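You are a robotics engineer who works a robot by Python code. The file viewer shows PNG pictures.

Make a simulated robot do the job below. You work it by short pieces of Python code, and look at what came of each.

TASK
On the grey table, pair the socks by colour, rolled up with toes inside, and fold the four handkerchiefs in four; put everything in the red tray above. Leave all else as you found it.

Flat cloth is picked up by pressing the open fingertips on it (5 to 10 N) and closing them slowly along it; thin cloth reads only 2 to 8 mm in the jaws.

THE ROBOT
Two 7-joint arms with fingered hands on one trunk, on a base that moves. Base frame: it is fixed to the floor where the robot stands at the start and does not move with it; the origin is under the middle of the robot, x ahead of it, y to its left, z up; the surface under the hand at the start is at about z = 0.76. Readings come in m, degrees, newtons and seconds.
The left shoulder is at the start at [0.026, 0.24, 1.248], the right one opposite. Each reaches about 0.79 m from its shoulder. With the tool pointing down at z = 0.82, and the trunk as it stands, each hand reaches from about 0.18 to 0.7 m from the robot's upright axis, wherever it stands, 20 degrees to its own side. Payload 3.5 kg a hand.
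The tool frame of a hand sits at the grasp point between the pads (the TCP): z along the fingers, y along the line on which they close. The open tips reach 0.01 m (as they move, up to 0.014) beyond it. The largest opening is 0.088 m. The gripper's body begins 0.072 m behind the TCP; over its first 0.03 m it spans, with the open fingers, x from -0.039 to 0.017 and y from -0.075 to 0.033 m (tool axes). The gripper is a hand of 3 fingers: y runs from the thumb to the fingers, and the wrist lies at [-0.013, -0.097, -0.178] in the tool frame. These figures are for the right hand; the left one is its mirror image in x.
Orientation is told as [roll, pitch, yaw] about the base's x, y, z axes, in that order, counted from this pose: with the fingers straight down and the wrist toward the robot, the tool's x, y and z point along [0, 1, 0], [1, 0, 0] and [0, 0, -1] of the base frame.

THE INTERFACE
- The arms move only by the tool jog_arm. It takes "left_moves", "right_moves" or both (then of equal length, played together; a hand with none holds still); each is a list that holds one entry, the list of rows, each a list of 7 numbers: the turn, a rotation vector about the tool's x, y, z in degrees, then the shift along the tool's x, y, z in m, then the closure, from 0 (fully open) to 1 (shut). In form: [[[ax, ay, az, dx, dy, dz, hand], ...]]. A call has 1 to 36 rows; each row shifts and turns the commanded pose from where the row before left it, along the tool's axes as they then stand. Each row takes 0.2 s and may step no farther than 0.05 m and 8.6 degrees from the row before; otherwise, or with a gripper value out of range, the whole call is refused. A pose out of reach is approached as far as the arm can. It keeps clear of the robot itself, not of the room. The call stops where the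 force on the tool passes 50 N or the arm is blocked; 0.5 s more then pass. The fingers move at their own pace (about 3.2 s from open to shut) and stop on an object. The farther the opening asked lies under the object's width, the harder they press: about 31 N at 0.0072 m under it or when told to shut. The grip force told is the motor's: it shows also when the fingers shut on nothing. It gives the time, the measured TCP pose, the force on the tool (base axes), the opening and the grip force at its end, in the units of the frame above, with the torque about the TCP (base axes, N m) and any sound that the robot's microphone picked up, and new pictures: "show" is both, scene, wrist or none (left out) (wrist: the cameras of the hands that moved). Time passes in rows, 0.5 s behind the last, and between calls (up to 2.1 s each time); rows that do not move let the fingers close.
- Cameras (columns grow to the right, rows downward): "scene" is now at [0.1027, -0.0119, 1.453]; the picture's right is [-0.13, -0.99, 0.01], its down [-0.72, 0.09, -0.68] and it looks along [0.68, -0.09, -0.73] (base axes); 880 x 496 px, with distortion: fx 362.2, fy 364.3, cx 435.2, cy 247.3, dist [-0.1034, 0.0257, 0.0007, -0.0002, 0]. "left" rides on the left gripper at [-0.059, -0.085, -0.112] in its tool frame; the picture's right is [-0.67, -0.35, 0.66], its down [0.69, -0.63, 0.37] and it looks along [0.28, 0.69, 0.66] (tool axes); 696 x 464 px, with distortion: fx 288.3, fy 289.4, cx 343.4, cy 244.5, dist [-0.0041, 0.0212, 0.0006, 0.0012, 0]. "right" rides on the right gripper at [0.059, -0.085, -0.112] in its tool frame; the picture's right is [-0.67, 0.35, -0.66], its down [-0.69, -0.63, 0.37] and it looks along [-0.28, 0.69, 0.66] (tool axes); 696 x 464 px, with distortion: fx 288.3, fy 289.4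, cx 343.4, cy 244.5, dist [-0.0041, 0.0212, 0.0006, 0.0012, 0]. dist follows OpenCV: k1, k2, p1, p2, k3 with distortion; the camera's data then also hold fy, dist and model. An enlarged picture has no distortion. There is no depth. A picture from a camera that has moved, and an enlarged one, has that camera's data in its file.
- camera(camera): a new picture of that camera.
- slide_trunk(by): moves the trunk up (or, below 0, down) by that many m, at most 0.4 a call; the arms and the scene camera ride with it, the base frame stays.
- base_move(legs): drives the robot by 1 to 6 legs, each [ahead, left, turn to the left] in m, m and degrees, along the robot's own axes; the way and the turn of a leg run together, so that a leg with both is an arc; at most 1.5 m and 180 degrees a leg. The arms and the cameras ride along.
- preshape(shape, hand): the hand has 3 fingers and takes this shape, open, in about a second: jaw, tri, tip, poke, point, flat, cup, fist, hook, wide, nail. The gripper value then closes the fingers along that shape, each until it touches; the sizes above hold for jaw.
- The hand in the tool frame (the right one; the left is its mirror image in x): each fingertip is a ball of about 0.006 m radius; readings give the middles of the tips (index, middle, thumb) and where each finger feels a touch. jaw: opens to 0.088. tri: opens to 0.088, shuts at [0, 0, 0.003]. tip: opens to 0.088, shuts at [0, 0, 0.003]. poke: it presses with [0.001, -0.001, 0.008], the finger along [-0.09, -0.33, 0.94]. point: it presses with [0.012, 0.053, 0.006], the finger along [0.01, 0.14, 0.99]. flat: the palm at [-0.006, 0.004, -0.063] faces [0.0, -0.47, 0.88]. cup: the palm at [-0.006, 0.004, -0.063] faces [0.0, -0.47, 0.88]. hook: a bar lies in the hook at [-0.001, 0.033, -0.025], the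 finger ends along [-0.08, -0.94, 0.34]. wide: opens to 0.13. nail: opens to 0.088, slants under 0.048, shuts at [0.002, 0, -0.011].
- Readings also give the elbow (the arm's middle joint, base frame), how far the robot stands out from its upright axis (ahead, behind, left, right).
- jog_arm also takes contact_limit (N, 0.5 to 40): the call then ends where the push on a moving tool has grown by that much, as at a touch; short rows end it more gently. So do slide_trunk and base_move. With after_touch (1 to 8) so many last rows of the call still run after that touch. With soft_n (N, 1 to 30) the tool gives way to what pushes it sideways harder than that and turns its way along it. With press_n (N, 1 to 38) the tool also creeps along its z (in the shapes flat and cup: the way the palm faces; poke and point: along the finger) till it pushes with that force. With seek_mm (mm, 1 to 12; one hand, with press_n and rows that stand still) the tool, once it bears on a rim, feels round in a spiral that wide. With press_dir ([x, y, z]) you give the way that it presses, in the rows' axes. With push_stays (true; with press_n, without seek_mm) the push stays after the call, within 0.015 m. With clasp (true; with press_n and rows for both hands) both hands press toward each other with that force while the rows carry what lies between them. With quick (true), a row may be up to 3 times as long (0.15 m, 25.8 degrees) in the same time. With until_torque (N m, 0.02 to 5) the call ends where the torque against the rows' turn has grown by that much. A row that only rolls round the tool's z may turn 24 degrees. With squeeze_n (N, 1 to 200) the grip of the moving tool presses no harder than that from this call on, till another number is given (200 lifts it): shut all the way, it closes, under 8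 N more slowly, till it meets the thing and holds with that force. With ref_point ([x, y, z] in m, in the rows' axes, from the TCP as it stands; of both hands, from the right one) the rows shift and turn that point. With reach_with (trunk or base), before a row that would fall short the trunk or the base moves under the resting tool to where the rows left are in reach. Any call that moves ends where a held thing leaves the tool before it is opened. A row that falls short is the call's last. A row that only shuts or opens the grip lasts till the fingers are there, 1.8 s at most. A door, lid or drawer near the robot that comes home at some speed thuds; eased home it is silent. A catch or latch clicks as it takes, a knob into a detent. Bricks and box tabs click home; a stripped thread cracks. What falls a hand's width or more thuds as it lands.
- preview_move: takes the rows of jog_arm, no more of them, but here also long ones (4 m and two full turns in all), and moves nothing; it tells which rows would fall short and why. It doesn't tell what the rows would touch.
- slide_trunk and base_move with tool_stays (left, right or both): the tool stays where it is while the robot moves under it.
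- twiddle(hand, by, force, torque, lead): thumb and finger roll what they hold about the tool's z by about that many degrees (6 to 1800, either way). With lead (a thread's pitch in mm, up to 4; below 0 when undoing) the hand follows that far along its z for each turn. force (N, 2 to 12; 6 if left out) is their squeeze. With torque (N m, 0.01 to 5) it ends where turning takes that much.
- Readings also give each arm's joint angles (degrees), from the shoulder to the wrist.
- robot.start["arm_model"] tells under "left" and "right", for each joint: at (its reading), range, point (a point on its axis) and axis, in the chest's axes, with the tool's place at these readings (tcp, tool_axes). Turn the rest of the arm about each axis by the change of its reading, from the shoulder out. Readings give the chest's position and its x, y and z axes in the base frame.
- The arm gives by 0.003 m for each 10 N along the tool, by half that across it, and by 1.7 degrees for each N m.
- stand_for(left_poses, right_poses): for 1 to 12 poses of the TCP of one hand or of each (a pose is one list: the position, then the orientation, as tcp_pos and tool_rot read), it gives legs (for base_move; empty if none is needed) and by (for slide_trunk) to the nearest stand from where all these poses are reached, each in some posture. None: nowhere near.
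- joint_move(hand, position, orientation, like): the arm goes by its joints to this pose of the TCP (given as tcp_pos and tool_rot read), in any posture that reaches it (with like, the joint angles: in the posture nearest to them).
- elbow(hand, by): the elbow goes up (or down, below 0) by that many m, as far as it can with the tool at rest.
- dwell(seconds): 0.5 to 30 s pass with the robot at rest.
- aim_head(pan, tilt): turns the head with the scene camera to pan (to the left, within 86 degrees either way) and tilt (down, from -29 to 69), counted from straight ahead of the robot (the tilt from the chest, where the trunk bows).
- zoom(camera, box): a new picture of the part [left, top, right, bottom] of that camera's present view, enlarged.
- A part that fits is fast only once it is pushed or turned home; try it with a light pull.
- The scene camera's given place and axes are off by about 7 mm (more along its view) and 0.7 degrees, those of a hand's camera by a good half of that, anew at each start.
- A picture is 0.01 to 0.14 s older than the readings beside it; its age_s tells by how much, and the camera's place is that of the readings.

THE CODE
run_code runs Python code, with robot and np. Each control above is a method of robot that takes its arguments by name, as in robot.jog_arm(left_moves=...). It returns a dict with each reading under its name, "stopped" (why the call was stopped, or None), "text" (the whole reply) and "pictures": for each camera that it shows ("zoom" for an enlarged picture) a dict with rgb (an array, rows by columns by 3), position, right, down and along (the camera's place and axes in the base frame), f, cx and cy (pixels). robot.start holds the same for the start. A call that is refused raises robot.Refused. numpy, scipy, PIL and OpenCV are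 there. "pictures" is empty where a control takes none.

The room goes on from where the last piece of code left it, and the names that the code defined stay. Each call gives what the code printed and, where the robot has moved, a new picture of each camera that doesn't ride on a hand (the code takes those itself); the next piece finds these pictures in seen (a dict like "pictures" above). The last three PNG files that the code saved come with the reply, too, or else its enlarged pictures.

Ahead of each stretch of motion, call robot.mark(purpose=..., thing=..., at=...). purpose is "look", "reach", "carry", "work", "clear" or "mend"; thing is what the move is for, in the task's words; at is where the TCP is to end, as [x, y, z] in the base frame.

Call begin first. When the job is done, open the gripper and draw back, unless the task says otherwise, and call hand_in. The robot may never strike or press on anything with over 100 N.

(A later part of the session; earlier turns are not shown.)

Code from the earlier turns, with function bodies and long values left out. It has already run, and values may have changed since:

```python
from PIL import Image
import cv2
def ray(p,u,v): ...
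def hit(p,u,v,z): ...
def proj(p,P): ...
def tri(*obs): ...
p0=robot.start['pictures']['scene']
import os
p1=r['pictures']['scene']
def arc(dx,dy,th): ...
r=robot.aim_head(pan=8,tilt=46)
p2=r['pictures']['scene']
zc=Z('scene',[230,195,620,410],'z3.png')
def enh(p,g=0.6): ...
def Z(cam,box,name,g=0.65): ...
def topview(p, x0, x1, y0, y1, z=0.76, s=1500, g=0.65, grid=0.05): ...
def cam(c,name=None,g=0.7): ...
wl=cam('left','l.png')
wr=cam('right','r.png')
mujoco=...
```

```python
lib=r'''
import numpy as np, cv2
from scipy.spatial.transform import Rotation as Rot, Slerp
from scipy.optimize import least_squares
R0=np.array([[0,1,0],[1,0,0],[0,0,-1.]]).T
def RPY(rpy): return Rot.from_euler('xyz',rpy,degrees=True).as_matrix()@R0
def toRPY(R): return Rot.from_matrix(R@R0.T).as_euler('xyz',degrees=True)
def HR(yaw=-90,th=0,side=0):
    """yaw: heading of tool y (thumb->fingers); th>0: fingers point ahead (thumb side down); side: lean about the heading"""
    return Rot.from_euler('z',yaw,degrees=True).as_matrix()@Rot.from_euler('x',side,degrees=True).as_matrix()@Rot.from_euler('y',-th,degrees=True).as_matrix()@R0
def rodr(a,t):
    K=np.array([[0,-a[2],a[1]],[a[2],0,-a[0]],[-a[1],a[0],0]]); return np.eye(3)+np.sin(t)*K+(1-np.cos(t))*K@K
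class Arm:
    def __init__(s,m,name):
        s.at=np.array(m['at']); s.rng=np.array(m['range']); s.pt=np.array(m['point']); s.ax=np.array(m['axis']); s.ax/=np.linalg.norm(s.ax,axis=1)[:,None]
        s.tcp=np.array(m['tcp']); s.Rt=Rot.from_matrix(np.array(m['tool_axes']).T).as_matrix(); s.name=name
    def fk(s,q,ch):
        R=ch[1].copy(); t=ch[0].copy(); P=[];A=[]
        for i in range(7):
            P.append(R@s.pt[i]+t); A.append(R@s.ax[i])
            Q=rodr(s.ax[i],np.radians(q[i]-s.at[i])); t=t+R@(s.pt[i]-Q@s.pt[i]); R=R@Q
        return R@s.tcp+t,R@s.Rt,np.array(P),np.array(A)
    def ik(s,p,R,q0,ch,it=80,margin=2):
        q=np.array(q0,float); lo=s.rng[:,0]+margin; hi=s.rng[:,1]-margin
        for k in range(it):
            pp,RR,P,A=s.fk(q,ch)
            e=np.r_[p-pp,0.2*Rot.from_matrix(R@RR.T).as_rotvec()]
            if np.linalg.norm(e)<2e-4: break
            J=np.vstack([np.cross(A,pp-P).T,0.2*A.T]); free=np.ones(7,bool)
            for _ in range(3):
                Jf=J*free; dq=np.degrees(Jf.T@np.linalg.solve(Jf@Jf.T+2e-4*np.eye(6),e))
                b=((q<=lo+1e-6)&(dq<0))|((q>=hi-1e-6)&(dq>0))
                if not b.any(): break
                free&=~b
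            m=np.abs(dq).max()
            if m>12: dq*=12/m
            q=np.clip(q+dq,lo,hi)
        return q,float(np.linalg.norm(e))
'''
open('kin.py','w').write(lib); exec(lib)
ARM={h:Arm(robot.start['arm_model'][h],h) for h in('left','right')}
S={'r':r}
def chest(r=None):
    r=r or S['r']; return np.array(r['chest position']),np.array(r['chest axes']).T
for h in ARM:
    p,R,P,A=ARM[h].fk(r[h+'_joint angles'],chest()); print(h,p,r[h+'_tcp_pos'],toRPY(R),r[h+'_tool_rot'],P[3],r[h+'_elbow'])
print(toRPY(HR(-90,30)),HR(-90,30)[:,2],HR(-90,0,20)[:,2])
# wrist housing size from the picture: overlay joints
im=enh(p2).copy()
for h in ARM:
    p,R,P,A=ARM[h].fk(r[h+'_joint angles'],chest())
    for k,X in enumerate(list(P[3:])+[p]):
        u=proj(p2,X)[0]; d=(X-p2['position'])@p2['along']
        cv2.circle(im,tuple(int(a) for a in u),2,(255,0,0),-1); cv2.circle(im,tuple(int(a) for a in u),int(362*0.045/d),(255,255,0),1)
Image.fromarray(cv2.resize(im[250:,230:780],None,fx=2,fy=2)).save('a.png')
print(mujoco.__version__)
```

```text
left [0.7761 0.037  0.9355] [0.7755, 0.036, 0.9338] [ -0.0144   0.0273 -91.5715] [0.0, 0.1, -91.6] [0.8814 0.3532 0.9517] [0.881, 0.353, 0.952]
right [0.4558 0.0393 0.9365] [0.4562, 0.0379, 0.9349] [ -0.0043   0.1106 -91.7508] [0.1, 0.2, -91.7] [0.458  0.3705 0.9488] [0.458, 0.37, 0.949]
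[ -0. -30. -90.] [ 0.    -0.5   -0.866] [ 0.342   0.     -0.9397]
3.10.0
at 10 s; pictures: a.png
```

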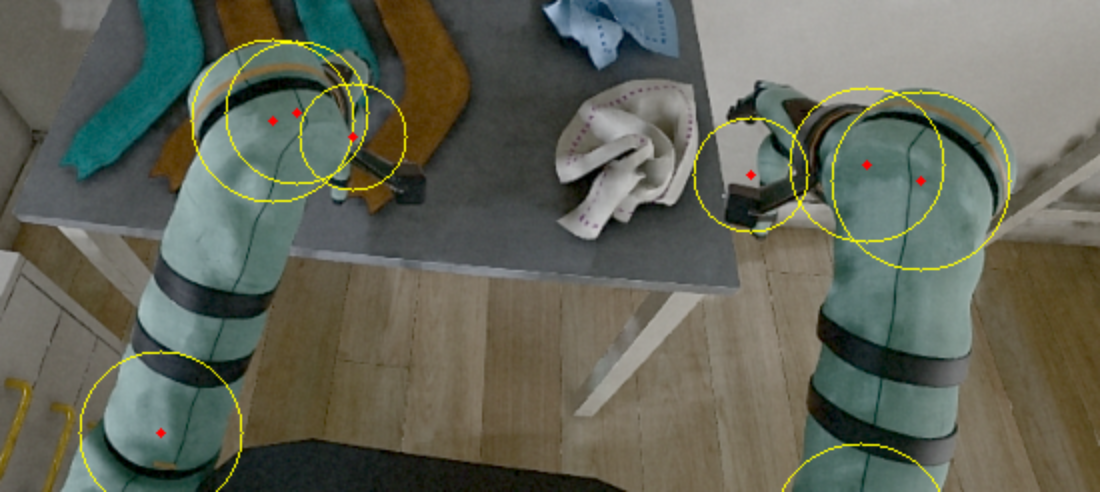

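```python
def chest_at(x,y,hd,dz=0):
    Rz=Rot.from_euler('z',hd,degrees=True).as_matrix()
    return np.array([x,y,1.2486+dz])+Rz@np.array([-0.0164,0,0]), Rz@Rot.from_euler('y',2.76,degrees=True).as_matrix()
SH_Y=-0.108; SH_Z0=1.074; SH_Z1=1.108
def d_shelf(X):
    X=np.atleast_2d(X)
    lo=np.array([0.405,-0.37,SH_Z0]); hi=np.array([1.275,SH_Y,SH_Z1])
    d1=np.linalg.norm(np.maximum(0,np.maximum(lo-X,X-hi)),axis=1)
    lo=np.array([0.42,-0.36,1.09]); hi=np.array([0.82,-0.125,1.155])
    d2=np.linalg.norm(np.maximum(0,np.maximum(lo-X,X-hi)),axis=1)
    return np.minimum(d1,d2)
def d_table(X):
    X=np.atleast_2d(X); lo=np.array([0.405,-0.36,0.68]); hi=np.array([1.15,0.067,0.76])
    return np.linalg.norm(np.maximum(0,np.maximum(lo-X,X-hi)),axis=1)
def hand_spheres(h,p,R):
    sx=1 if h=='right' else -1
    L=[([-0.013,-0.097,-0.178],0.055),([-0.013,-0.064,-0.134],0.043),([-0.011,-0.035,-0.10],0.038),([-0.008,0.005,-0.07],0.028),([0,-0.045,-0.06],0.025),([0.059,-0.087,-0.115],0.024),([0.03,-0.08,-0.13],0.015)]
    return np.array([p+R@(np.array(c)*[sx,1,1]) for c,_ in L]),np.array([r_ for _,r_ in L])
def arm_spheres(h,q,ch):
    p,R,P,A=ARM[h].fk(q,ch); C,r_=hand_spheres(h,p,R)
    fa=[P[3]+(P[5]-P[3])*t for t in np.linspace(0,.85,7)]; ua=[P[1]+(P[3]-P[1])*t for t in np.linspace(0,.85,5)]
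    return np.vstack([C,fa,ua]),np.r_[r_,[0.05]+[0.043]*6,[0.055]*5]
def clear(h,q,ch):
    C,r_=arm_spheres(h,q,ch)
    return round(float((d_shelf(C)-r_).min()),3),round(float((d_table(C)-r_).min()),3),round(float((C[:,1]+0.365-r_).min()),3)
def best_ik(h,p,R,ch,n=12,seed=0):
    rng=np.random.default_rng(seed); out=[]
    for k in range(n):
        q0=np.array([30,20,-20 if h=='left' else 20,90,20,-90,40.])+(rng.normal(size=7)*[25,30,40,20,50,25,60] if k else 0)
        q0=np.clip(q0,ARM[h].rng[:,0]+3,ARM[h].rng[:,1]-3)
        q,e=ARM[h].ik(np.array(p),R,q0,ch,it=60)
        if e<1e-3 and q[5]<0: out.append((min(clear(h,q,ch)),q))
    return max(out,key=lambda a:a[0]) if out else None
for dz in (0,-0.12):
  ch=chest_at(0.76,0.34,-90,dz)
  for h,x,yaw in (('left',0.80,-112),('left',0.80,-90),('right',0.78,-90),('right',0.78,-65),('left',0.8,-180),('right',0.75,0)):
    s=''
    for th in (40,0,-30,-50,-70,-85):
        b=best_ik(h,[x,0.0,0.80],HR(yaw,th),ch,n=8)
        s+=' | %d:'%th+('--' if b is None else '%.3f q2=%d q6=%d'%(b[0],b[1][1],b[1][5]))
    print(dz,h,yaw,s)
```

```text
0 left -112  | 40:0.032 q2=2 q6=-1 | 0:0.075 q2=10 q6=-79 | -30:0.067 q2=-7 q6=-120 | -50:0.037 q2=-17 q6=-138 | -70:0.031 q2=-17 q6=-139 | -85:--
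0 left -90  | 40:0.032 q2=8 q6=-55 | 0:0.075 q2=2 q6=-87 | -30:0.070 q2=-13 q6=-120 | -50:0.037 q2=-20 q6=-137 | -70:0.031 q2=-19 q6=-145 | -85:--
0 right -90  | 40:0.032 q2=-11 q6=-40 | 0:0.075 q2=-13 q6=-80 | -30:0.070 q2=-20 q6=-115 | -50:0.037 q2=-19 q6=-132 | -70:0.031 q2=-16 q6=-127 | -85:--
0 right -65  | 40:0.032 q2=-5 q6=0 | 0:0.075 q2=-6 q6=-76 | -30:0.066 q2=-20 q6=-114 | -50:0.037 q2=-20 q6=-130 | -70:-- | -85:--
0 left -180  | 40:0.032 q2=30 q6=-61 | 0:0.075 q2=26 q6=-74 | -30:0.064 q2=9 q6=-114 | -50:0.053 q2=-3 q6=-135 | -70:0.031 q2=-15 q6=-142 | -85:--
0 right 0  | 40:0.032 q2=13 q6=-78 | 0:0.075 q2=8 q6=-92 | -30:0.064 q2=-3 q6=-120 | -50:0.053 q2=-13 q6=-132 | -70:0.031 q2=-21 q6=-134 | -85:--
-0.12 left -112  | 40:0.032 q2=18 q6=-38 | 0:0.075 q2=1 q6=-111 | -30:0.067 q2=-21 q6=-162 | -50:0.037 q2=13 q6=-160 | -70:0.031 q2=10 q6=-159 | -85:0.013 q2=3 q6=-162
-0.12 left -90  | 40:0.032 q2=11 q6=-68 | 0:0.075 q2=-6 q6=-115 | -30:0.070 q2=18 q6=-146 | -50:0.037 q2=18 q6=-147 | -70:0.031 q2=14 q6=-156 | -85:0.013 q2=10 q6=-162
-0.12 right -90  | 40:0.032 q2=-7 q6=-52 | 0:0.075 q2=-19 q6=-107 | -30:0.070 q2=-20 q6=-160 | -50:0.037 q2=4 q6=-157 | -70:0.031 q2=2 q6=-159 | -85:0.013 q2=-2 q6=-161
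-0.12 right -65  | 40:0.032 q2=0 q6=-30 | 0:0.075 q2=-12 q6=-106 | -30:0.066 q2=-20 q6=-156 | -50:0.037 q2=1 q6=-162 | -70:0.031 q2=-2 q6=-162 | -85:--
-0.12 left -180  | 40:0.032 q2=37 q6=-58 | 0:0.075 q2=25 q6=-99 | -30:0.064 q2=6 q6=-156 | -50:0.053 q2=10 q6=-162 | -70:0.031 q2=5 q6=-162 | -85:0.013 q2=-3 q6=-158
-0.12 right 0  | 40:0.032 q2=14 q6=-83 | 0:0.075 q2=7 q6=-119 | -30:0.064 q2=-3 q6=-162 | -50:0.053 q2=4 q6=-162 | -70:0.031 q2=0 q6=-162 | -85:0.013 q2=-10 q6=-160
at 10 s; pictures: none, as the robot has not moved
```

```python
def torobot(X,x,y,hd):
    c,s=np.cos(np.radians(hd)),np.sin(np.radians(hd)); d=X[:2]-[x,y]; return np.array([c*d[0]+s*d[1],-s*d[0]+c*d[1]])
for z in (0.2,0.3,0.4):
    print(z,[torobot(hit(p2,u,v,z),0.6826,0.4283,-91.7) for u,v in [(338,484),(352,474),(386,469),(527,488),(542,495)]])
    print(z,[torobot(hit(p1,u,v,z),0.002,-0.001,0) for u,v in [(430,418),(468,403),(520,440),(557,495)]])
a=cv2.resize(enh(p1,0.5)[330:,330:640],None,fx=3,fy=3,interpolation=cv2.INTER_CUBIC); Image.fromarray(a).save('a.png')
z=Z('scene',[300,400,600,496],'z1.png',0.5)
```

```text
0.2 [array([0.2089, 0.3335]), array([0.2425, 0.2988]), array([0.2726, 0.1986]), array([ 0.2784, -0.2312]), array([ 0.2648, -0.2758])]
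0.2 [array([0.1669, 0.2811]), array([0.2913, 0.2359]), array([0.3372, 0.0464]), array([ 0.3087, -0.1293])]
0.3 [array([0.2001, 0.3079]), array([0.231 , 0.2759]), array([0.2587, 0.1837]), array([ 0.264 , -0.2117]), array([ 0.2515, -0.2528])]
0.3 [array([0.1586, 0.2635]), array([0.2731, 0.2219]), array([0.3153, 0.0476]), array([ 0.2891, -0.114 ])]
0.4 [array([0.1913, 0.2822]), array([0.2195, 0.253 ]), array([0.2448, 0.1688]), array([ 0.2497, -0.1922]), array([ 0.2383, -0.2297])]
0.4 [array([0.1504, 0.2459]), array([0.2549, 0.2079]), array([0.2934, 0.0489]), array([ 0.2695, -0.0986])]
at 10 s; pictures: a.png, z1.png
```

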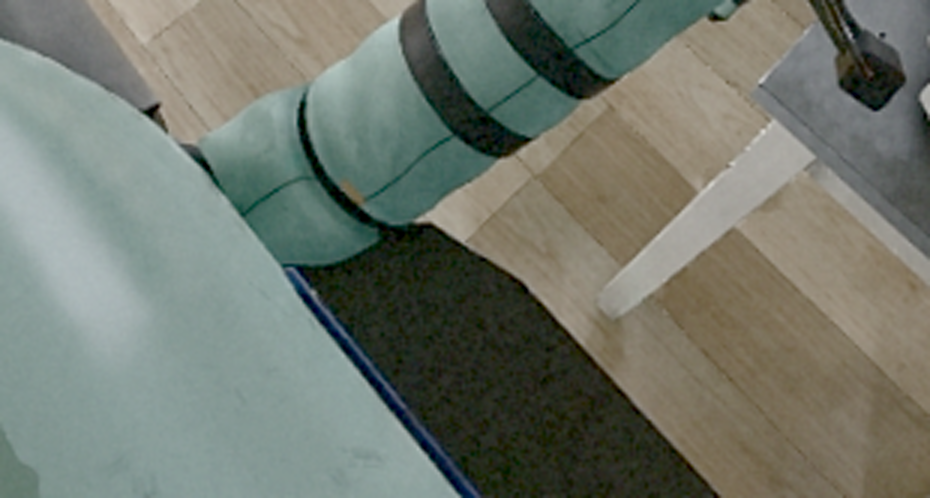

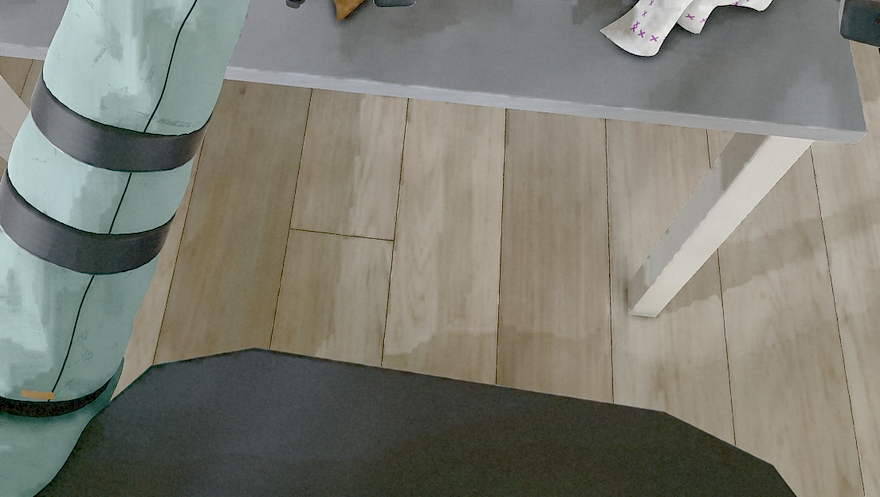

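```python
from scipy.interpolate import PchipInterpolator, CubicSpline
from scipy.spatial.transform import RotationSpline
G={'left':0.0,'right':0.0}
def pose(h):
    r=S['r']; return np.array(r[h+'_tcp_pos'],float),RPY(r[h+'_tool_rot'])
def brief(r,hs=('left','right')):
    if r.get('stopped'): print('STOPPED:',r['stopped'])
    for h in hs:
        print(h[0].upper(),'p',r[h+'_tcp_pos'],'rot',r[h+'_tool_rot'],'F',r[h+'_contact_force'],'w',r[h+'_gripper_width'],'gf',r[h+'_grip_force'],'q',r[h+'_joint angles'])
    known=('clock','left_','right_','trunk travel','robot x','stands out','chest ','head pan')
    for l in r['text'].split('\n'):
        if l and (not l.startswith(known) or 'touch' in l): print('  >',l)
def upd(r,hs=('left','right'),quiet=False):
    if 'left_tcp_pos' in r and 'right_tcp_pos' in r: S['r']=r
    else: S['r']={**S['r'],**r}
    if not quiet: brief(r,hs)
    return r
def dense(h,wps,start=None):
    """wps: list of (p,R,g); None keeps. Smooth curve through them."""
    p,R=start[:2] if start else pose(h); g=start[2] if start else G[h]
    Ps=[p];Rs=[R];Gs=[g]
    for w in wps:
        w=tuple(w)+(None,)*(3-len(w))
        Ps.append(Ps[-1] if w[0] is None else np.array(w[0],float)); Rs.append(Rs[-1] if w[1] is None else w[1]); Gs.append(Gs[-1] if w[2] is None else w[2])
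    return np.array(Ps),Rot.from_matrix(np.array(Rs)),np.array(Gs)
def plan(W,v=0.035,w=7.0,n=None,start=None,ease=True,dg=0.12):
    """W: {hand: waypoints} with equal counts; returns {hand: [(p,R,g)...]} incl. start"""
    D={h:dense(h,W[h],start and start.get(h)) for h in W}
    m=len(next(iter(W.values()))); seg=np.zeros(m)
    for h,(P,R,g) in D.items():
        assert len(P)==m+1
        seg=np.maximum(seg,np.maximum.reduce([np.linalg.norm(np.diff(P,axis=0),axis=1)/v,np.degrees((R[1:]*R[:-1].inv()).magnitude())/w,np.abs(np.diff(g))/dg,np.full(m,0.3)]))
    T=np.r_[0,np.cumsum(seg)]
    N=n or int(np.ceil(T[-1]+(1.5 if ease else 0)))
    while True:
        sp=np.ones(N)
        if ease and N>=4: sp[0]=.5; sp[-1]=.35; sp[-2]=.75
        t=np.r_[0,np.cumsum(sp)]/sp.sum()*T[-1]; t[-1]=T[-1]
        out={};ok=True
        for h,(P,R,g) in D.items():
            Pp=PchipInterpolator(T,P)(t); Rr=Slerp(T,R)(t); gg=np.interp(t,T,g)
            ok&=np.linalg.norm(np.diff(Pp,axis=0),axis=1).max()<0.049 and np.degrees((Rr[1:]*Rr[:-1].inv()).magnitude()).max()<8.5
            out[h]=[(Pp[i],Rr[i].as_matrix(),float(gg[i])) for i in range(N+1)]
        if ok: return out
        N+=1
def rows_of(path):
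    rows=[]
    for (p,R,_),(p2_,R2,g) in zip(path[:-1],path[1:]):
        rows.append([float(a) for a in np.r_[np.degrees(Rot.from_matrix(R.T@R2).as_rotvec()),R.T@(p2_-p),np.clip(g,0,1)]])
    return rows
def check(PL,ch=None,q0=None,verbose=True):
    ch=ch or chest(); res={}; SP={}
    for h,path in PL.items():
        q=np.array((q0 or {}).get(h,S['r'][h+'_joint angles']),float); cl=[];er=[];SP[h]=[]
        for p,R,g in path:
            q,e=ARM[h].ik(p,R,q,ch,it=25); cl.append(clear(h,q,ch)); er.append(e); SP[h].append(arm_spheres(h,q,ch))
        cl=np.array(cl); res[h]=(cl.min(0),max(er),q)
        if verbose: print(h,'rows',len(path)-1,'clear shelf/table/wall',cl.min(0),'at',cl.argmin(0),'ikerr %.4f'%max(er),'qend',q.round(0))
    n=len(next(iter(SP.values())))
    for h in ('left','right'):
        if h not in SP: SP[h]=[arm_spheres(h,np.array(S['r'][h+'_joint angles']),ch)]*n
    dd=[(np.linalg.norm(a[0][:,None]-b[0][None],axis=2)-a[1][:,None]-b[1][None]).min() for a,b in zip(SP['left'],SP['right'])]
    if verbose: print('arm-arm %.3f at %d'%(min(dd),int(np.argmin(dd))))
    return res
def preview(PL):
    kw={h+'_moves':[rows_of(PL[h])[:36]] for h in PL}
    t=robot.preview_move(**kw)['text']; print('preview:',t); return t
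def run(PL,hold=0,quiet=False,**kw):
    RW={h:rows_of(PL[h]) for h in PL}
    for h in RW: RW[h]+=[[0,0,0,0,0,0,RW[h][-1][6]]]*hold
    n=len(next(iter(RW.values()))); k=int(np.ceil(n/36)); sz=int(np.ceil(n/k))
    for i in range(0,n,sz):
        r=robot.jog_arm(**{h+'_moves':[RW[h][i:i+sz]] for h in RW},**kw)
        for h in RW: G[h]=RW[h][i:i+sz][-1][6]
        upd(r,tuple(RW),quiet=quiet or (i+sz<n and not r.get('stopped')))
        if r.get('stopped'): break
    return r
def go(W,v=0.035,w=7.0,n=None,hold=0,minclear=0.004,ease=True,dg=0.12,**kw):
    PL=plan(W,v,w,n,ease=ease,dg=dg); res=check(PL,verbose=False)
    for h,(c,e,q) in res.items():
        if c.min()<minclear: check(PL); raise RuntimeError('too close: %s %s'%(h,c))
    return run(PL,hold,**kw)
def mark(purpose,thing,at): robot.mark(purpose=purpose,thing=thing,at=[round(float(a),3) for a in at])
ch=chest_at(0.70,0.345,-90,-0.08)
st={'left':(np.array([0.803,-0.047,0.854]),HR(-90),0)}
PL=plan({'left':[([0.97,-0.10,0.835],HR(-80,12)),([1.085,-0.24,0.815],HR(-66,5),0.45),([1.093,-0.257,0.79],HR(-66,0),0.45)]},start=st)
check(PL,ch)
PL=plan({'left':[([1.08,-0.22,0.84],HR(-70,25)),([1.05,-0.10,0.97],HR(-85,45)),([1.09,0.0,1.09],HR(-95,45)),([0.88,0.0,1.09],HR(-95,45))]},start={'left':PL['left'][-1]})
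check(PL,ch)
```

```text
left rows 13 clear shelf/table/wall [0.031 0.065 0.079] at [10 13 13] ikerr 0.0001 qend [ 36.  24.   3.  63.  28. -75.  44.]
arm-arm 0.153 at 0
left rows 22 clear shelf/table/wall [0.047 0.065 0.079] at [10  0  0] ikerr 0.0903 qend [-64. 144.  72. 142.  53. -93. 141.]
arm-arm 0.260 at 22
at 10 s; pictures: none, as the robot has not moved
```

```python
mark("reach","brown sock",[0.80,-0.047,0.874])
r=upd(robot.base_move(legs=[arc(0.082,0.02,1.7)]))
r=upd(robot.slide_trunk(by=-0.06))
print(r['robot x, y, heading'],r['chest position'],r['chest axes'],r['trunk travel left (down, up)'])
sc=cam('scene'); wl=cam('left','l.png')
zc=Z('scene',[190,200,660,465],'z1.png')
Image.fromarray(np.vstack([topview(zc,0.62,1.18,-0.34,0.08),topview(wl,0.62,1.18,-0.34,0.08)])).save('a.png')
```

```text
L p [0.8054, -0.0447, 0.9338] rot [0.0, 0.1, -89.9] F [-1.5, -1.9, -1.2] w 0.0877 gf 0.1 q [6.6, -5.4, -20.9, 124.9, 22.0, -116.3, 54.1]
R p [0.4861, -0.0522, 0.9351] rot [0.0, 0.2, -90.0] F [0.5, 1.3, 0.9] w 0.0877 gf 0.0 q [5.1, -3.2, 0.6, 129.0, 35.2, -115.5, 37.1]
L p [0.8043, -0.0435, 0.8749] rot [0.0, 0.0, -89.9] F [-1.2, -2.0, -0.4] w 0.0877 gf 0.0 q [16.4, 13.5, -31.4, 128.6, 38.2, -125.1, 80.8]
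R p [0.4856, -0.0508, 0.8761] rot [0.1, 0.0, -90.0] F [-0.2, 0.5, 0.9] w 0.0877 gf 0.0 q [6.9, 14.4, -8.0, 132.6, 44.5, -116.6, 56.1]
[0.7011, 0.3458, -90.2] [0.7006, 0.3465, 1.188] [[0.0006, -0.9951, -0.0987], [1.0, 0.0006, 0.0005], [-0.0004, -0.0987, 0.9951]] [-0.264, 0.191]
at 13 s; pictures: scene, l.png, z1.png, a.png
```

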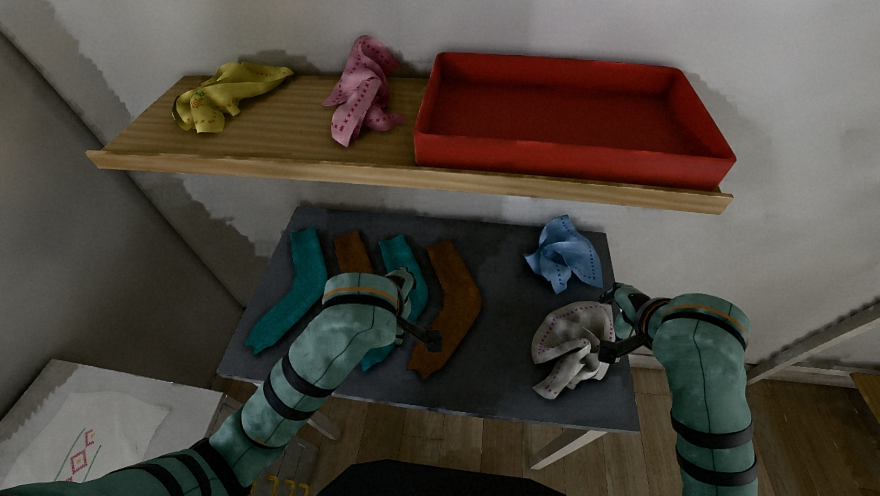

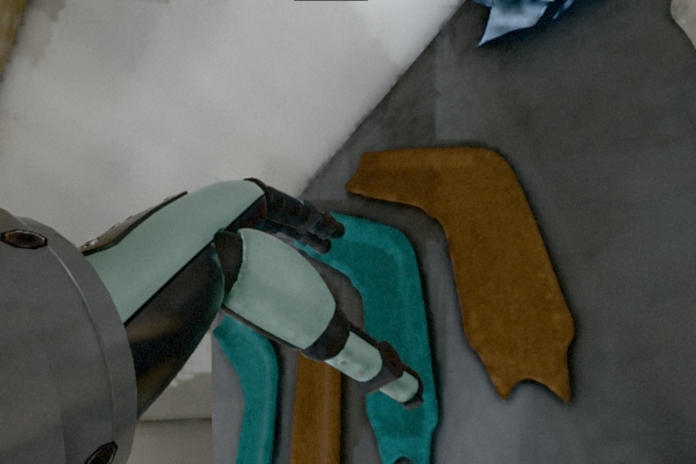

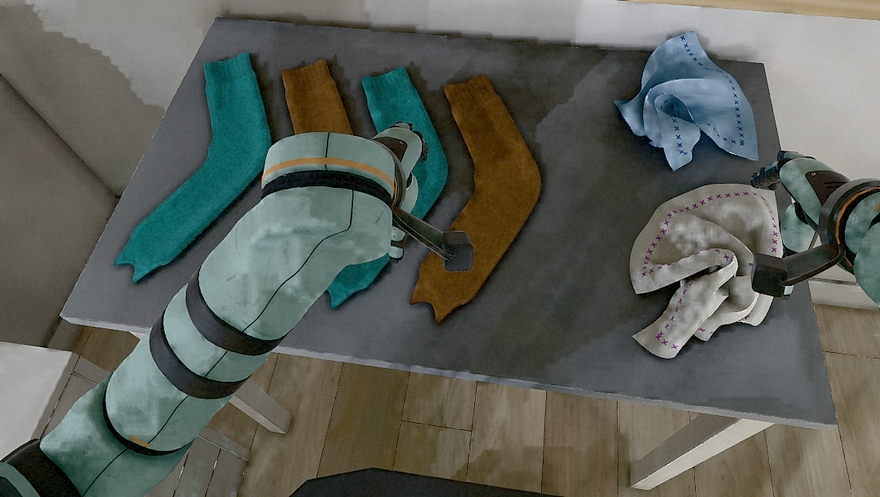

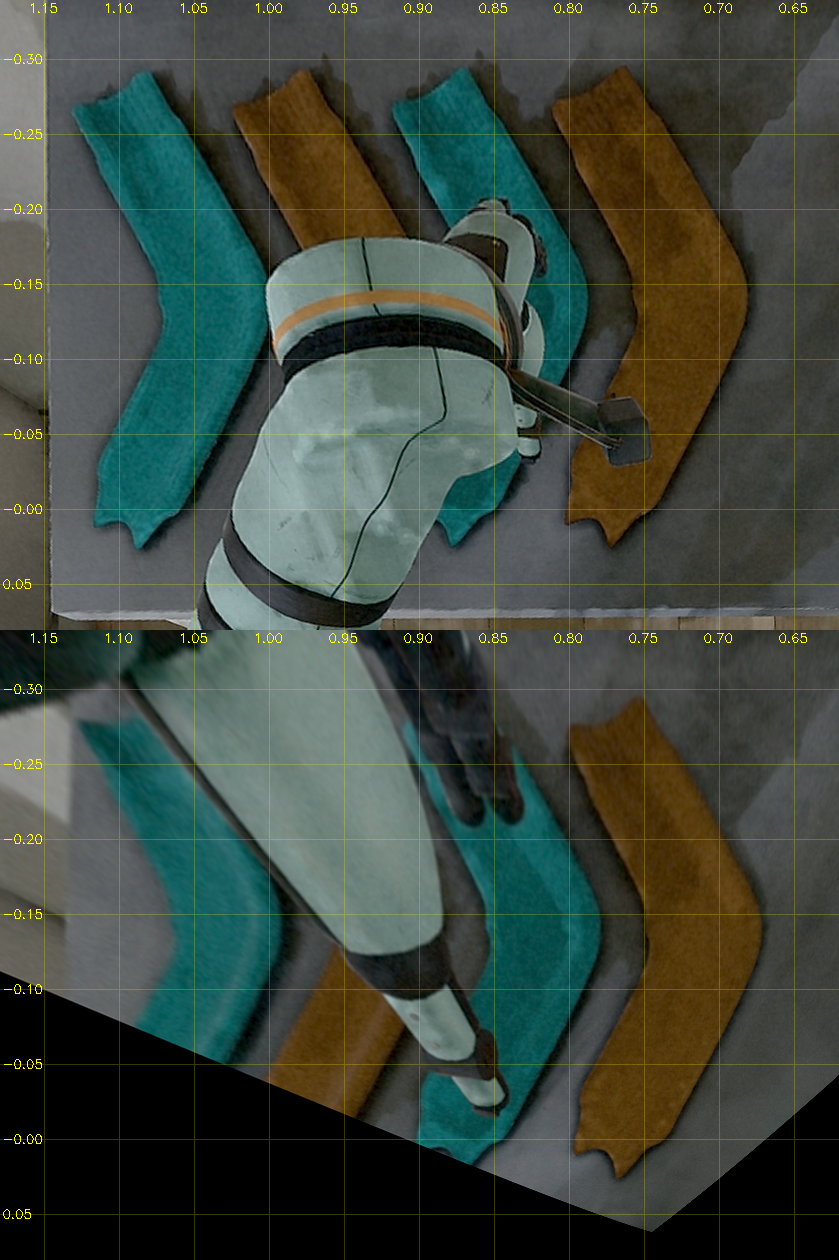

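```python
def tips(h,r=None):
    r=r or S['r']; return np.array(r[h+'_tcp_pos'])+np.array(r[h+'_fingertips'])@RPY(r[h+'_tool_rot']).T
def overlay_tips(p,hs,g=0.55):
    im=enh(p,g).copy()
    for h in hs:
        for X in tips(h):
            u=proj(p,X)[0]; d=(X-p['position'])@p['along']
            if d>0.02 and abs(u).max()<5000:
                cv2.circle(im,(int(u[0]),int(u[1])),int(p['f']*0.006/d),(255,255,0),1); cv2.circle(im,(int(u[0]),int(u[1])),1,(255,0,0),-1)
    return im
def Zp(cam,box): return robot.zoom(camera=cam,box=[int(b) for b in box])['pictures']['zoom']
cl=Zp('left',[250,170,610,430]); cr=Zp('right',[90,170,450,430]); cs=Zp('scene',[515,255,675,405])
for n,p,hs in (('z1',cl,['left']),('z2',cr,['right']),('z3',cs,['right'])):
    Image.fromarray(overlay_tips(p,hs)).save(n+'.png'); print(n,p['rgb'].shape,proj(p,tips(hs[0])))
rcal=S['r']
```

```text
z1 (460, 696, 3) [[173.0907 118.2892]
 [148.7197 145.0291]
 [298.454  400.3134]]
z2 (460, 696, 3) [[498.7302 115.2132]
 [522.7419 142.1666]
 [376.2129 392.3815]]
z3 (497, 880, 3) [[452.8414 152.5684]
 [480.9885 155.5555]
 [496.8073 342.0496]]
at 13 s; pictures: z1.png, z2.png, z3.png
```

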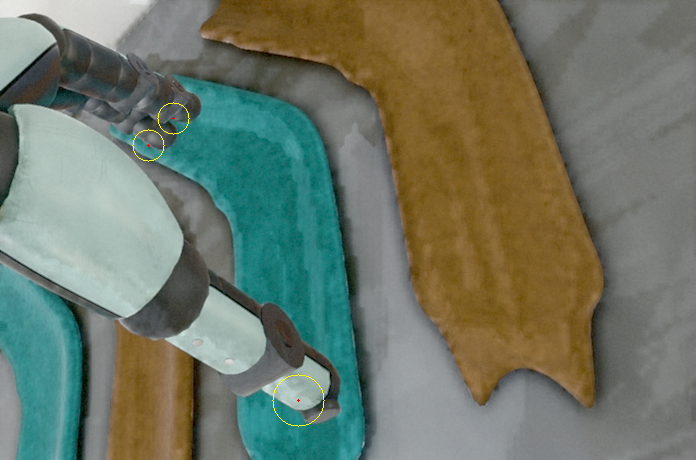

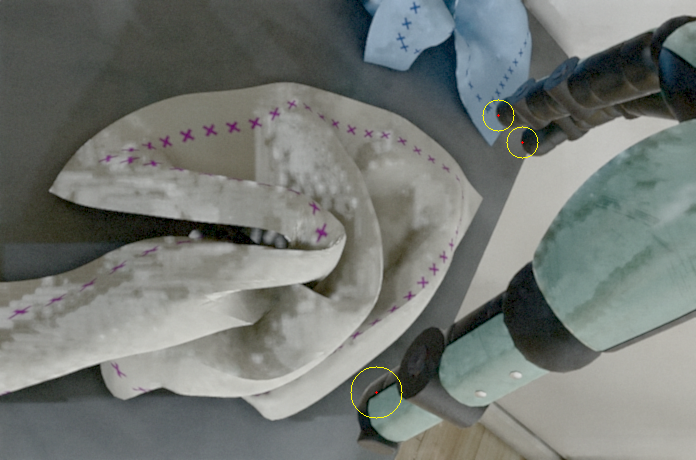

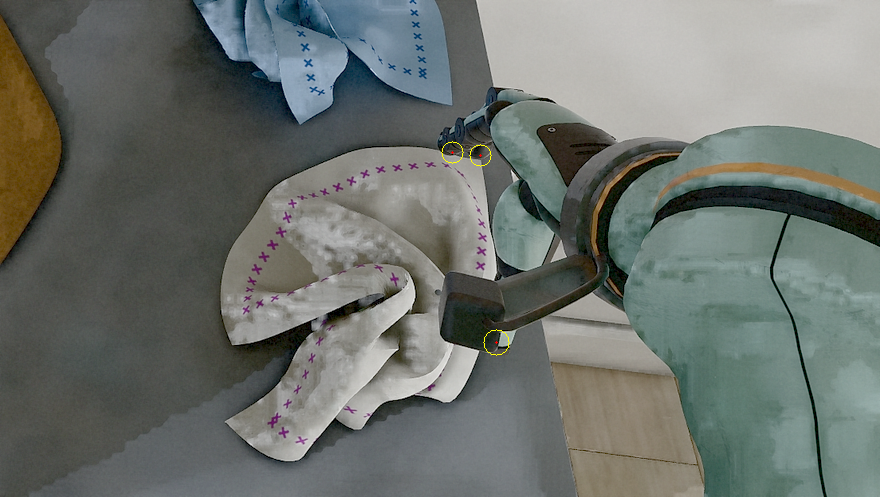

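```python
CAL={'scene':np.zeros(6),'left':np.zeros(6),'right':np.zeros(6)}
def fix(p,c,d=None):
    d=CAL[c] if d is None else d
    q=dict(p); M=np.array([p['right'],p['down'],p['along']]).T
    U,_,Vt=np.linalg.svd(M); M=U@Vt
    q['position']=np.array(p['position'])+M@d[:3]; M=M@Rot.from_rotvec(d[3:]).as_matrix()
    q['right'],q['down'],q['along']=M.T; return q
tl=tips('left',rcal); tr_=tips('right',rcal)
KN=[(cl,'left',tl[0],(188,104)),(cl,'left',tl[1],(162,134)),(cl,'left',tl[2],(315,390)),
    (cr,'right',tr_[0],(509,116)),(cr,'right',tr_[1],(534,141)),(cr,'right',tr_[2],(384,396)),
    (cs,'scene',tr_[0],(447,143))]
FT={'A':[(cl,'left',484,405),(zc,'scene',410,302)],
'B':[(cl,'left',593,406),(zc,'scene',438,323)],
'C':[(cl,'left',201,33),(zc,'scene',444,86)],
'C2':[(wl,'left',361,153),(zc,'scene',485,74)],
'D':[(cr,'right',481,198),(p0,'scene',484.3,356),(wr,'right',324,231)],
'E':[(cr,'right',49,190),(cs,'scene',232,345),(wr,'right',152,208)],
'F':[(cs,'scene',225,421),(wr,'right',106,233)],
'G':[(cr,'right',493,145),(cs,'scene',452,104),(p0,'scene',501.6,347.3),(wr,'right',332,207)],
'H':[(cr,'right',364,60),(cs,'scene',301,124),(wl,'left',478,46)],
'T':[(p0,'scene',374.7,376.3),(p1,'scene',583,359),(p2,'scene',599,393),(zc,'scene',837,424),(wr,'right',237,405)]}
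names=list(FT); X0=np.array([tri(*[(p,u,v) for p,c,u,v in FT[n]])[0] for n in names])
cams=['scene','left','right']
def resid(x):
    d={c:x[6*i:6*i+6] for i,c in enumerate(cams)}; X=x[18:].reshape(-1,3); o=[]
    for p,c,P,uv in KN:
        q=fix(p,c,d[c]); dist=np.linalg.norm(P-q['position']); o+=list((proj(q,P)[0]-uv)/p['f']*dist/0.0012)
    for n,P in zip(names,X):
        for p,c,u,v in FT[n]:
            q=fix(p,c,d[c]); dist=np.linalg.norm(P-q['position']); o+=list((proj(q,P)[0]-[u,v])/np.hypot(0.8,0.0007*p['f']/dist))
    for c in cams:
        k=1 if c=='scene' else .6
        o+=list(d[c][:3]/(0.005*k))+list(d[c][3:]/np.radians(0.5*k))
    return np.array(o)
sol=least_squares(resid,np.r_[np.zeros(18),X0.ravel()],x_scale=0.01,loss='soft_l1')
print(np.sqrt(np.mean(resid(np.r_[np.zeros(18),X0.ravel()])**2)),np.sqrt(np.mean(sol.fun**2)))
for i,c in enumerate(cams): CAL[c]=sol.x[6*i:6*i+6]; print(c,CAL[c][:3]*1000,np.degrees(CAL[c][3:]))
for n,P in zip(names,sol.x[18:].reshape(-1,3)): print(n,P)
print(sol.fun.round(1))
```

```text
10.354659553051485 10.239987256918576
scene [ 2.436   5.4689 -2.7814] [ 0.3041 -0.1137  0.25  ]
left [-4.7835  3.3629 -2.0209] [-0.1531  0.2036  0.1058]
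right [-2.4703  0.2524  3.9719] [ 0.0319 -0.163  -0.154 ]
A [0.7996 0.0141 0.7701]
B [0.7717 0.0291 0.7659]
C [ 0.8069 -0.2671  0.7617]
C2 [ 0.7604 -0.2903  0.7646]
D [ 0.4257 -0.1609  0.7626]
E [ 0.5793 -0.0264  0.7622]
F [0.584  0.0149 0.7605]
G [ 0.4375 -0.1997  0.7665]
H [ 0.5289 -0.2377  0.6939]
T [0.4097 0.0673 0.7616]
[ -1.    1.1  -0.5   0.2   0.2  -2.4  -0.3  -0.4  -0.6   0.3   0.2   0.9   1.1   0.9  -0.3   0.1   0.6   0.3   0.4  -0.3  -1.5  -0.1  -0.5   0.6   2.9  -0.
  -0.3   0.2   0.3   0.1   0.2   0.1   0.2  -0.2  -0.3   0.    0.2  -0.1   0.    0.2  -0.1  -0.2  -0.    0.1   0.1  -0.1   0.5  -2.1   0.3   0.2  -0.    0.1
  -2.5   1.3   0.1   0.4 -21.3 -19.4  91.3   0.   -1.6   1.1   0.   -0.8   0.8   0.9  -0.5  -0.6   0.3  -0.3   0.5   1.1  -0.6   0.6  -0.2   0.5  -1.6   1.1
  -0.7  -0.5   0.7   0.4  -0.8   0.1   1.3   0.1  -0.5  -0.5]
at 13 s; pictures: none, as the robot has not moved
```

```python
del FT['H']; names=list(FT); X0=np.array([tri(*[(p,u,v) for p,c,u,v in FT[n]])[0] for n in names])
sol=least_squares(resid,np.r_[np.zeros(18),X0.ravel()],x_scale=0.01,loss='soft_l1')
print(np.sqrt(np.mean(sol.fun**2)))
for i,c in enumerate(cams): CAL[c]=sol.x[6*i:6*i+6]; print(c,CAL[c][:3]*1000,np.degrees(CAL[c][3:]))
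for n,P in zip(names,sol.x[18:].reshape(-1,3)): print(n,P)
def cam(c,name=None,g=0.65):
    p=fix(robot.camera(camera=c)['pictures'][c],c)
    if name: Image.fromarray(enh(p,g)).save(name)
    return p
def Z(c,box,name=None,g=0.65):
    p=fix(robot.zoom(camera=c,box=[int(b) for b in box])['pictures']['zoom'],c)
    if name: Image.fromarray(enh(p,g)).save(name)
    return p
def ZW(c,pts,name=None,g=0.65,pad=6):
    """zoom on world points"""
    p=cam(c); uv=proj(p,pts); H,W=p['rgb'].shape[:2]
    b=[max(0,uv[:,0].min()-pad),max(0,uv[:,1].min()-pad),min(W,uv[:,0].max()+pad),min(H,uv[:,1].max()+pad)]
    return Z(c,b,name,g)
def boxpts(x0,x1,y0,y1,z0=0.76,z1=None): return [[x,y,z] for x in(x0,x1) for y in(y0,y1) for z in (z0,z1 or z0)]
def save(im,n='a.png'): Image.fromarray(im).save(n)
zf=fix(zc,'scene')
for n,(u,v) in dict(B1cl=(282,71),B1cr=(324,59),B2cl=(444,86),B2cr=(485,74),T1cl=(204,64),T1cr=(248,52),T2cl=(361,78),T2cr=(404,67),T1tl=(115,263),T1tr=(134,283),B2tl=(410,302),B2tr=(438,323),B2heel=(542,180),B2in=(476,185)).items(): print(n,hit(zf,u,v,0.765))
```

```text
0.6910506598985496
scene [ 1.0906  2.842  -2.8302] [ 0.0729 -0.017   0.3252]
left [-3.9151  2.9863  0.9505] [-0.2248 -0.1618 -0.1852]
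right [-2.3359  0.2092  3.2531] [ 0.0202 -0.2284 -0.1657]
A [0.8022 0.01   0.7578]
B [0.773  0.0255 0.754 ]
C [ 0.8077 -0.2627  0.7661]
C2 [ 0.7613 -0.2867  0.768 ]
D [ 0.4256 -0.1611  0.762 ]
E [ 0.5796 -0.0258  0.7625]
F [0.5844 0.0156 0.7609]
G [ 0.4371 -0.1994  0.7658]
T [0.4095 0.0679 0.7611]
B1cl [ 1.0218 -0.2624  0.765 ]
B1cr [ 0.9731 -0.289   0.765 ]
B2cl [ 0.8098 -0.2633  0.765 ]
B2cr [ 0.7607 -0.2891  0.765 ]
T1cl [ 1.1277 -0.2616  0.765 ]
T1cr [ 1.0773 -0.2889  0.765 ]
T2cl [ 0.9172 -0.2633  0.765 ]
T2cr [ 0.866  -0.2882  0.765 ]
T1tl [1.1141 0.0119 0.765 ]
T1tr [1.0845 0.0296 0.765 ]
B2tl [0.8016 0.0123 0.765 ]
B2tr [0.7708 0.029  0.765 ]
B2heel [ 0.6798 -0.1428  0.765 ]
B2in [ 0.7526 -0.1271  0.765 ]
at 13 s; pictures: none, as the robot has not moved
```

```python
c=np.array([0.9975,-0.276]); d=np.array([-0.44,0.898]); t=c+0.036*d
mark("reach","brown sock",[t[0],t[1],0.79])
W={'left':[([0.91,-0.11,0.83],HR(-78,8),0.25),([t[0]-0.004,t[1]+0.008,0.805],HR(-65,1),0.52),([t[0],t[1],0.79],HR(-64,0),0.55)]}
PL=plan(W); check(PL); preview(PL)
r=go(W,hold=2)
print(r['left_fingertips'])
wl=cam('left'); save(overlay_tips(wl,['left']),'l.png')
```

```text
left rows 10 clear shelf/table/wall [0.033 0.065 0.092] at [ 7 10 10] ikerr 0.0000 qend [ 36.  27. -22.  76.  31. -84.  77.]
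arm-arm 0.153 at 0
preview: every row is in reach
left fingertips at the last pose, as now bent (base frame): [[1.0, -0.29, 0.788], [1.013, -0.285, 0.787], [0.961, -0.199, 0.789]]
L p [0.9821, -0.2441, 0.7899] rot [0.0, 0.1, -64.1] F [-0.2, -1.9, -0.7] w 0.0399 gf 0.1 q [35.5, 26.2, -20.5, 76.5, 30.8, -85.0, 75.7]
  > left joints allow a turn about the tool's z of: [100.0, -70.0]
[[-0.0051, 0.0263, 0.0029], [0.0088, 0.0262, 0.0032], [-0.0003, -0.0274, 0.0025]]
at 16 s; pictures: scene, l.png
```

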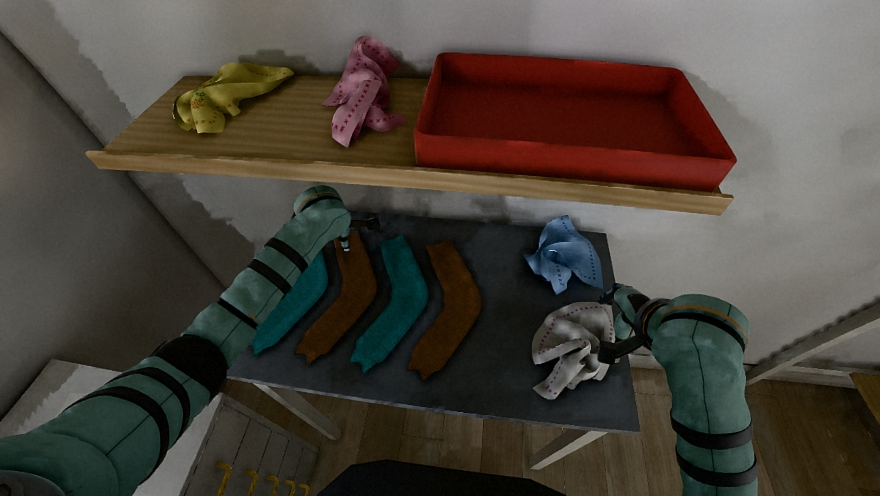

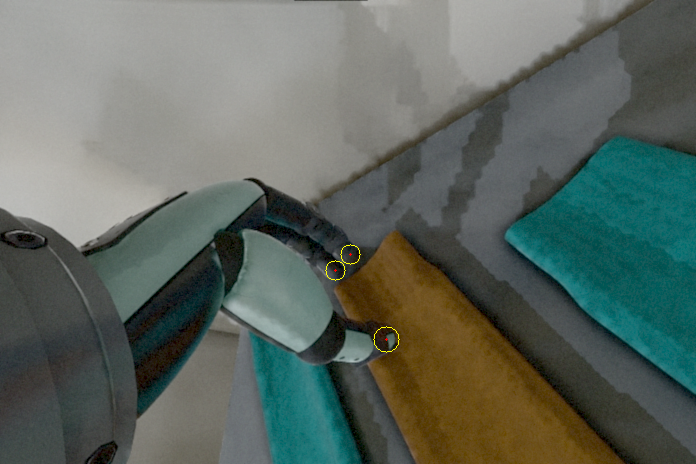

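```python
print(tri((wl,394,229),(zf,324,59)),tri((wl,334,287),(zf,282,71)),tri((wl,505,235),(zf,361,78)),tri((wl,613,137),(zf,404,67)))
print(tips('left'))
def jog(h,rows,quiet=False,**kw):
    r=robot.jog_arm(**{h+'_moves':[[[float(a) for a in row] for row in rows]]},**kw); G[h]=rows[-1][6]; return upd(r,(h,),quiet)
mark("reach","brown sock",[t[0],t[1],0.77])
g=G['left']
r=jog('left',[[0,0,0,0,0,0.008,g],[0,0,0,0,0,0.004,g]]+[[0,0,0,0,0,0,g]]*5,press_n=6)
print(r['text'])
wl=Z('left',[250,180,520,400],'l.png')
```

```text
(array([ 0.9788, -0.3003,  0.7511]), [0.0002, 0.0002]) (array([ 1.0239, -0.2657,  0.7624]), [0.0011, 0.0011]) (array([ 0.913 , -0.2557,  0.7755]), [0.001, 0.001]) (array([ 0.8656, -0.2874,  0.7667]), [0.0005, 0.0005])
[[ 0.989  -0.27    0.787 ]
 [ 1.0015 -0.2638  0.7867]
 [ 0.9699 -0.2196  0.7874]]
L p [0.9826, -0.2445, 0.7713] rot [0.0, -0.3, -64.1] F [2.2, -1.6, 6.2] w 0.0401 gf 0.0 q [35.4, 25.7, -21.8, 73.0, 28.2, -80.3, 75.2]
  > left joints allow a turn about the tool's z of: [90.0, -70.0]
clock: 18.0
left_tcp_pos: [0.9826, -0.2445, 0.7713]
left_tool_rot: [0.0, -0.3, -64.1]
left_contact_force: [2.2, -1.6, 6.2]
left_mean force: [1.18, -2.08, 4.49]
left_torque: [-0.18, -0.07, -0.03]
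left_gripper_width: 0.0401
left_grip_force: 0.0
left_shape: jaw
left_fingertips: [[-0.0051, 0.0263, 0.0029], [0.0088, 0.0262, 0.0032], [-0.0003, -0.0274, 0.0025]]
left_joint angles: [35.4, 25.7, -21.8, 73.0, 28.2, -80.3, 75.2]
left_elbow: [1.041, 0.123, 0.962]
right_tcp_pos: [0.4857, -0.0507, 0.8752]
right_tool_rot: [0.1, 0.1, -90.0]
right_contact_force: [0.7, 0.3, 0.3]
right_mean force: [0.69, 0.29, 0.29]
right_torque: [-0.06, 0.14, -0.07]
right_gripper_width: 0.0877
right_grip_force: 0.1
right_shape: jaw
right_fingertips: [[0.0047, 0.0491, 0.0018], [-0.0097, 0.0501, 0.0032], [0.0003, -0.0492, 0.0005]]
right_joint angles: [6.8, 14.4, -8.1, 132.3, 44.4, -116.3, 55.9]
right_elbow: [0.391, 0.27, 0.893]
left joints allow a turn about the tool's z of: [90.0, -70.0]
trunk travel left (down, up): [-0.264, 0.191]
robot x, y, heading: [0.7011, 0.3458, -90.2]
stands out: [0.64, 0.25, 0.41, 0.37]
chest position: [0.7009, 0.347, 1.1884]
chest axes: [[0.0007, -0.9952, -0.0979], [1.0, 0.0006, 0.0002], [-0.0002, -0.0979, 0.9952]]
head pan, tilt: [8.1, 46.0]
at 18 s; pictures: scene, l.png
```

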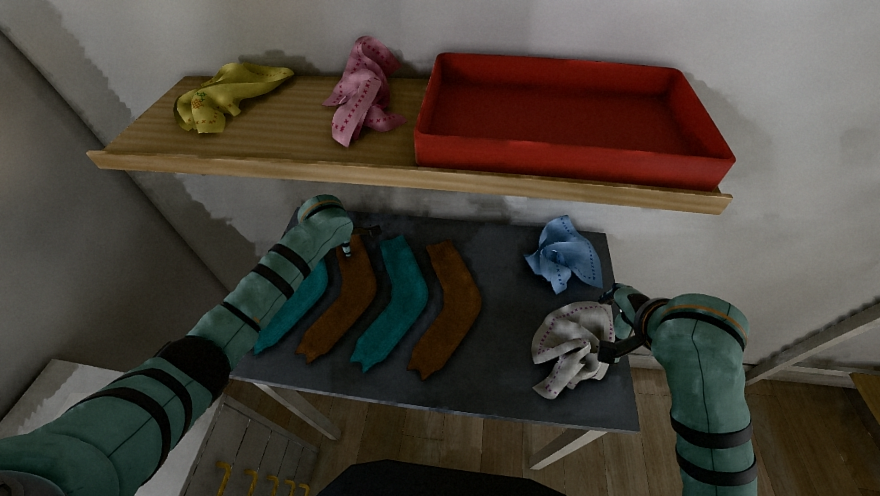

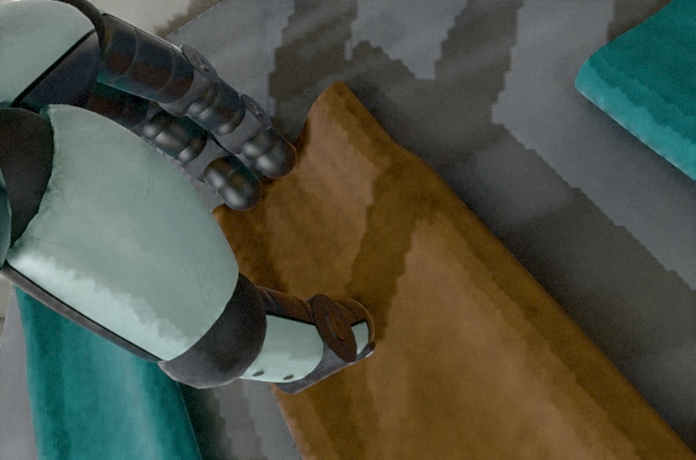

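```python
mark("work","brown sock",[t[0],t[1],0.771])
r=jog('left',[[0,0,0,0,0,0,a] for a in (0.62,0.69,0.76,0.83,0.9,0.97,1,1,1)],press_n=6,squeeze_n=15)
print(r['left_fingertips'])
wl=Z('left',[250,180,520,400],'l.png')
```

```text
L p [0.9821, -0.2444, 0.7709] rot [-0.1, -0.1, -64.0] F [-0.3, -2.1, 6.3] w 0.0063 gf 15.2 q [35.4, 25.6, -21.7, 72.9, 28.3, -80.2, 75.2]
  > left joints allow a turn about the tool's z of: [90.0, -70.0]
[[-0.0044, 0.0085, 0.0025], [0.0087, 0.0061, 0.0019], [-0.0018, -0.0042, 0.0003]]
at 21 s; pictures: scene, l.png
```

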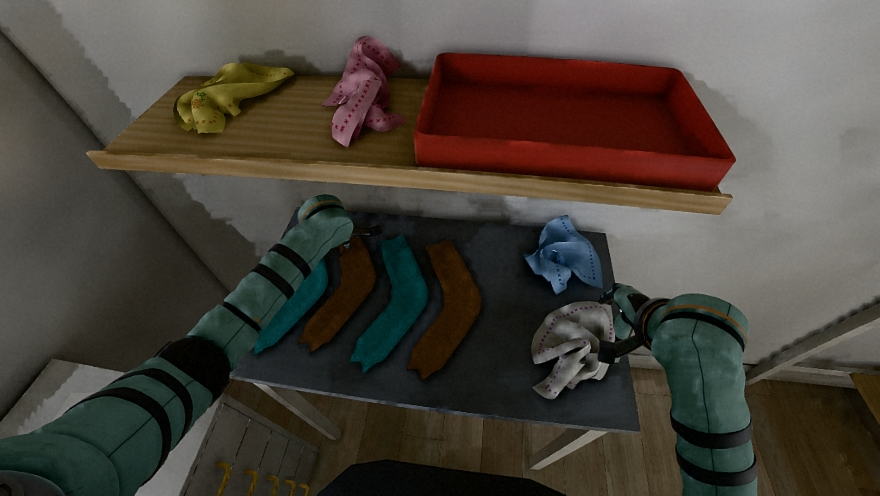

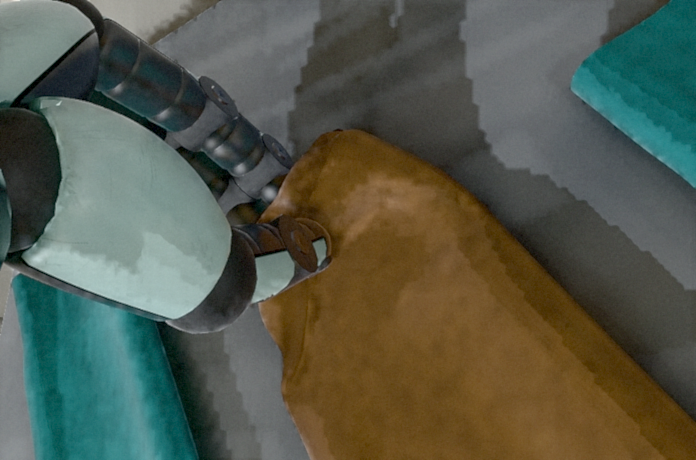

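```python
W={'left':[([0.975,-0.215,0.815],HR(-66,15)),([0.965,-0.13,0.905],HR(-70,35)),([0.975,-0.06,1.0],HR(-75,30)),([0.97,-0.04,1.07],HR(-75,15)),([0.90,-0.03,1.08],HR(-72,15)),([0.783,-0.01,1.075],HR(-70,15))]}
PL=plan(W,v=0.03); check(PL); preview(PL)
```

```text
left rows 21 clear shelf/table/wall [0.01  0.046 0.092] at [12  0  0] ikerr 0.0439 qend [  27.  -21.  -36.  140.   10. -162.   85.]
arm-arm 0.162 at 21
preview: left hand would fall short: row 11, 12, 13, 14, 15 (row 11: joint 4 at its end (1 is at the shoulder); short by 0.029 m and 2.0 degrees; another posture of the arm reaches the last pose; with reach_with the robot looks for a place from which the rows are in reach)
left fingertips at the last pose, as now bent (base frame): [[0.783, -0.019, 1.071], [0.794, -0.013, 1.072], [0.781, -0.007, 1.07]]
at 21 s; pictures: scene
```

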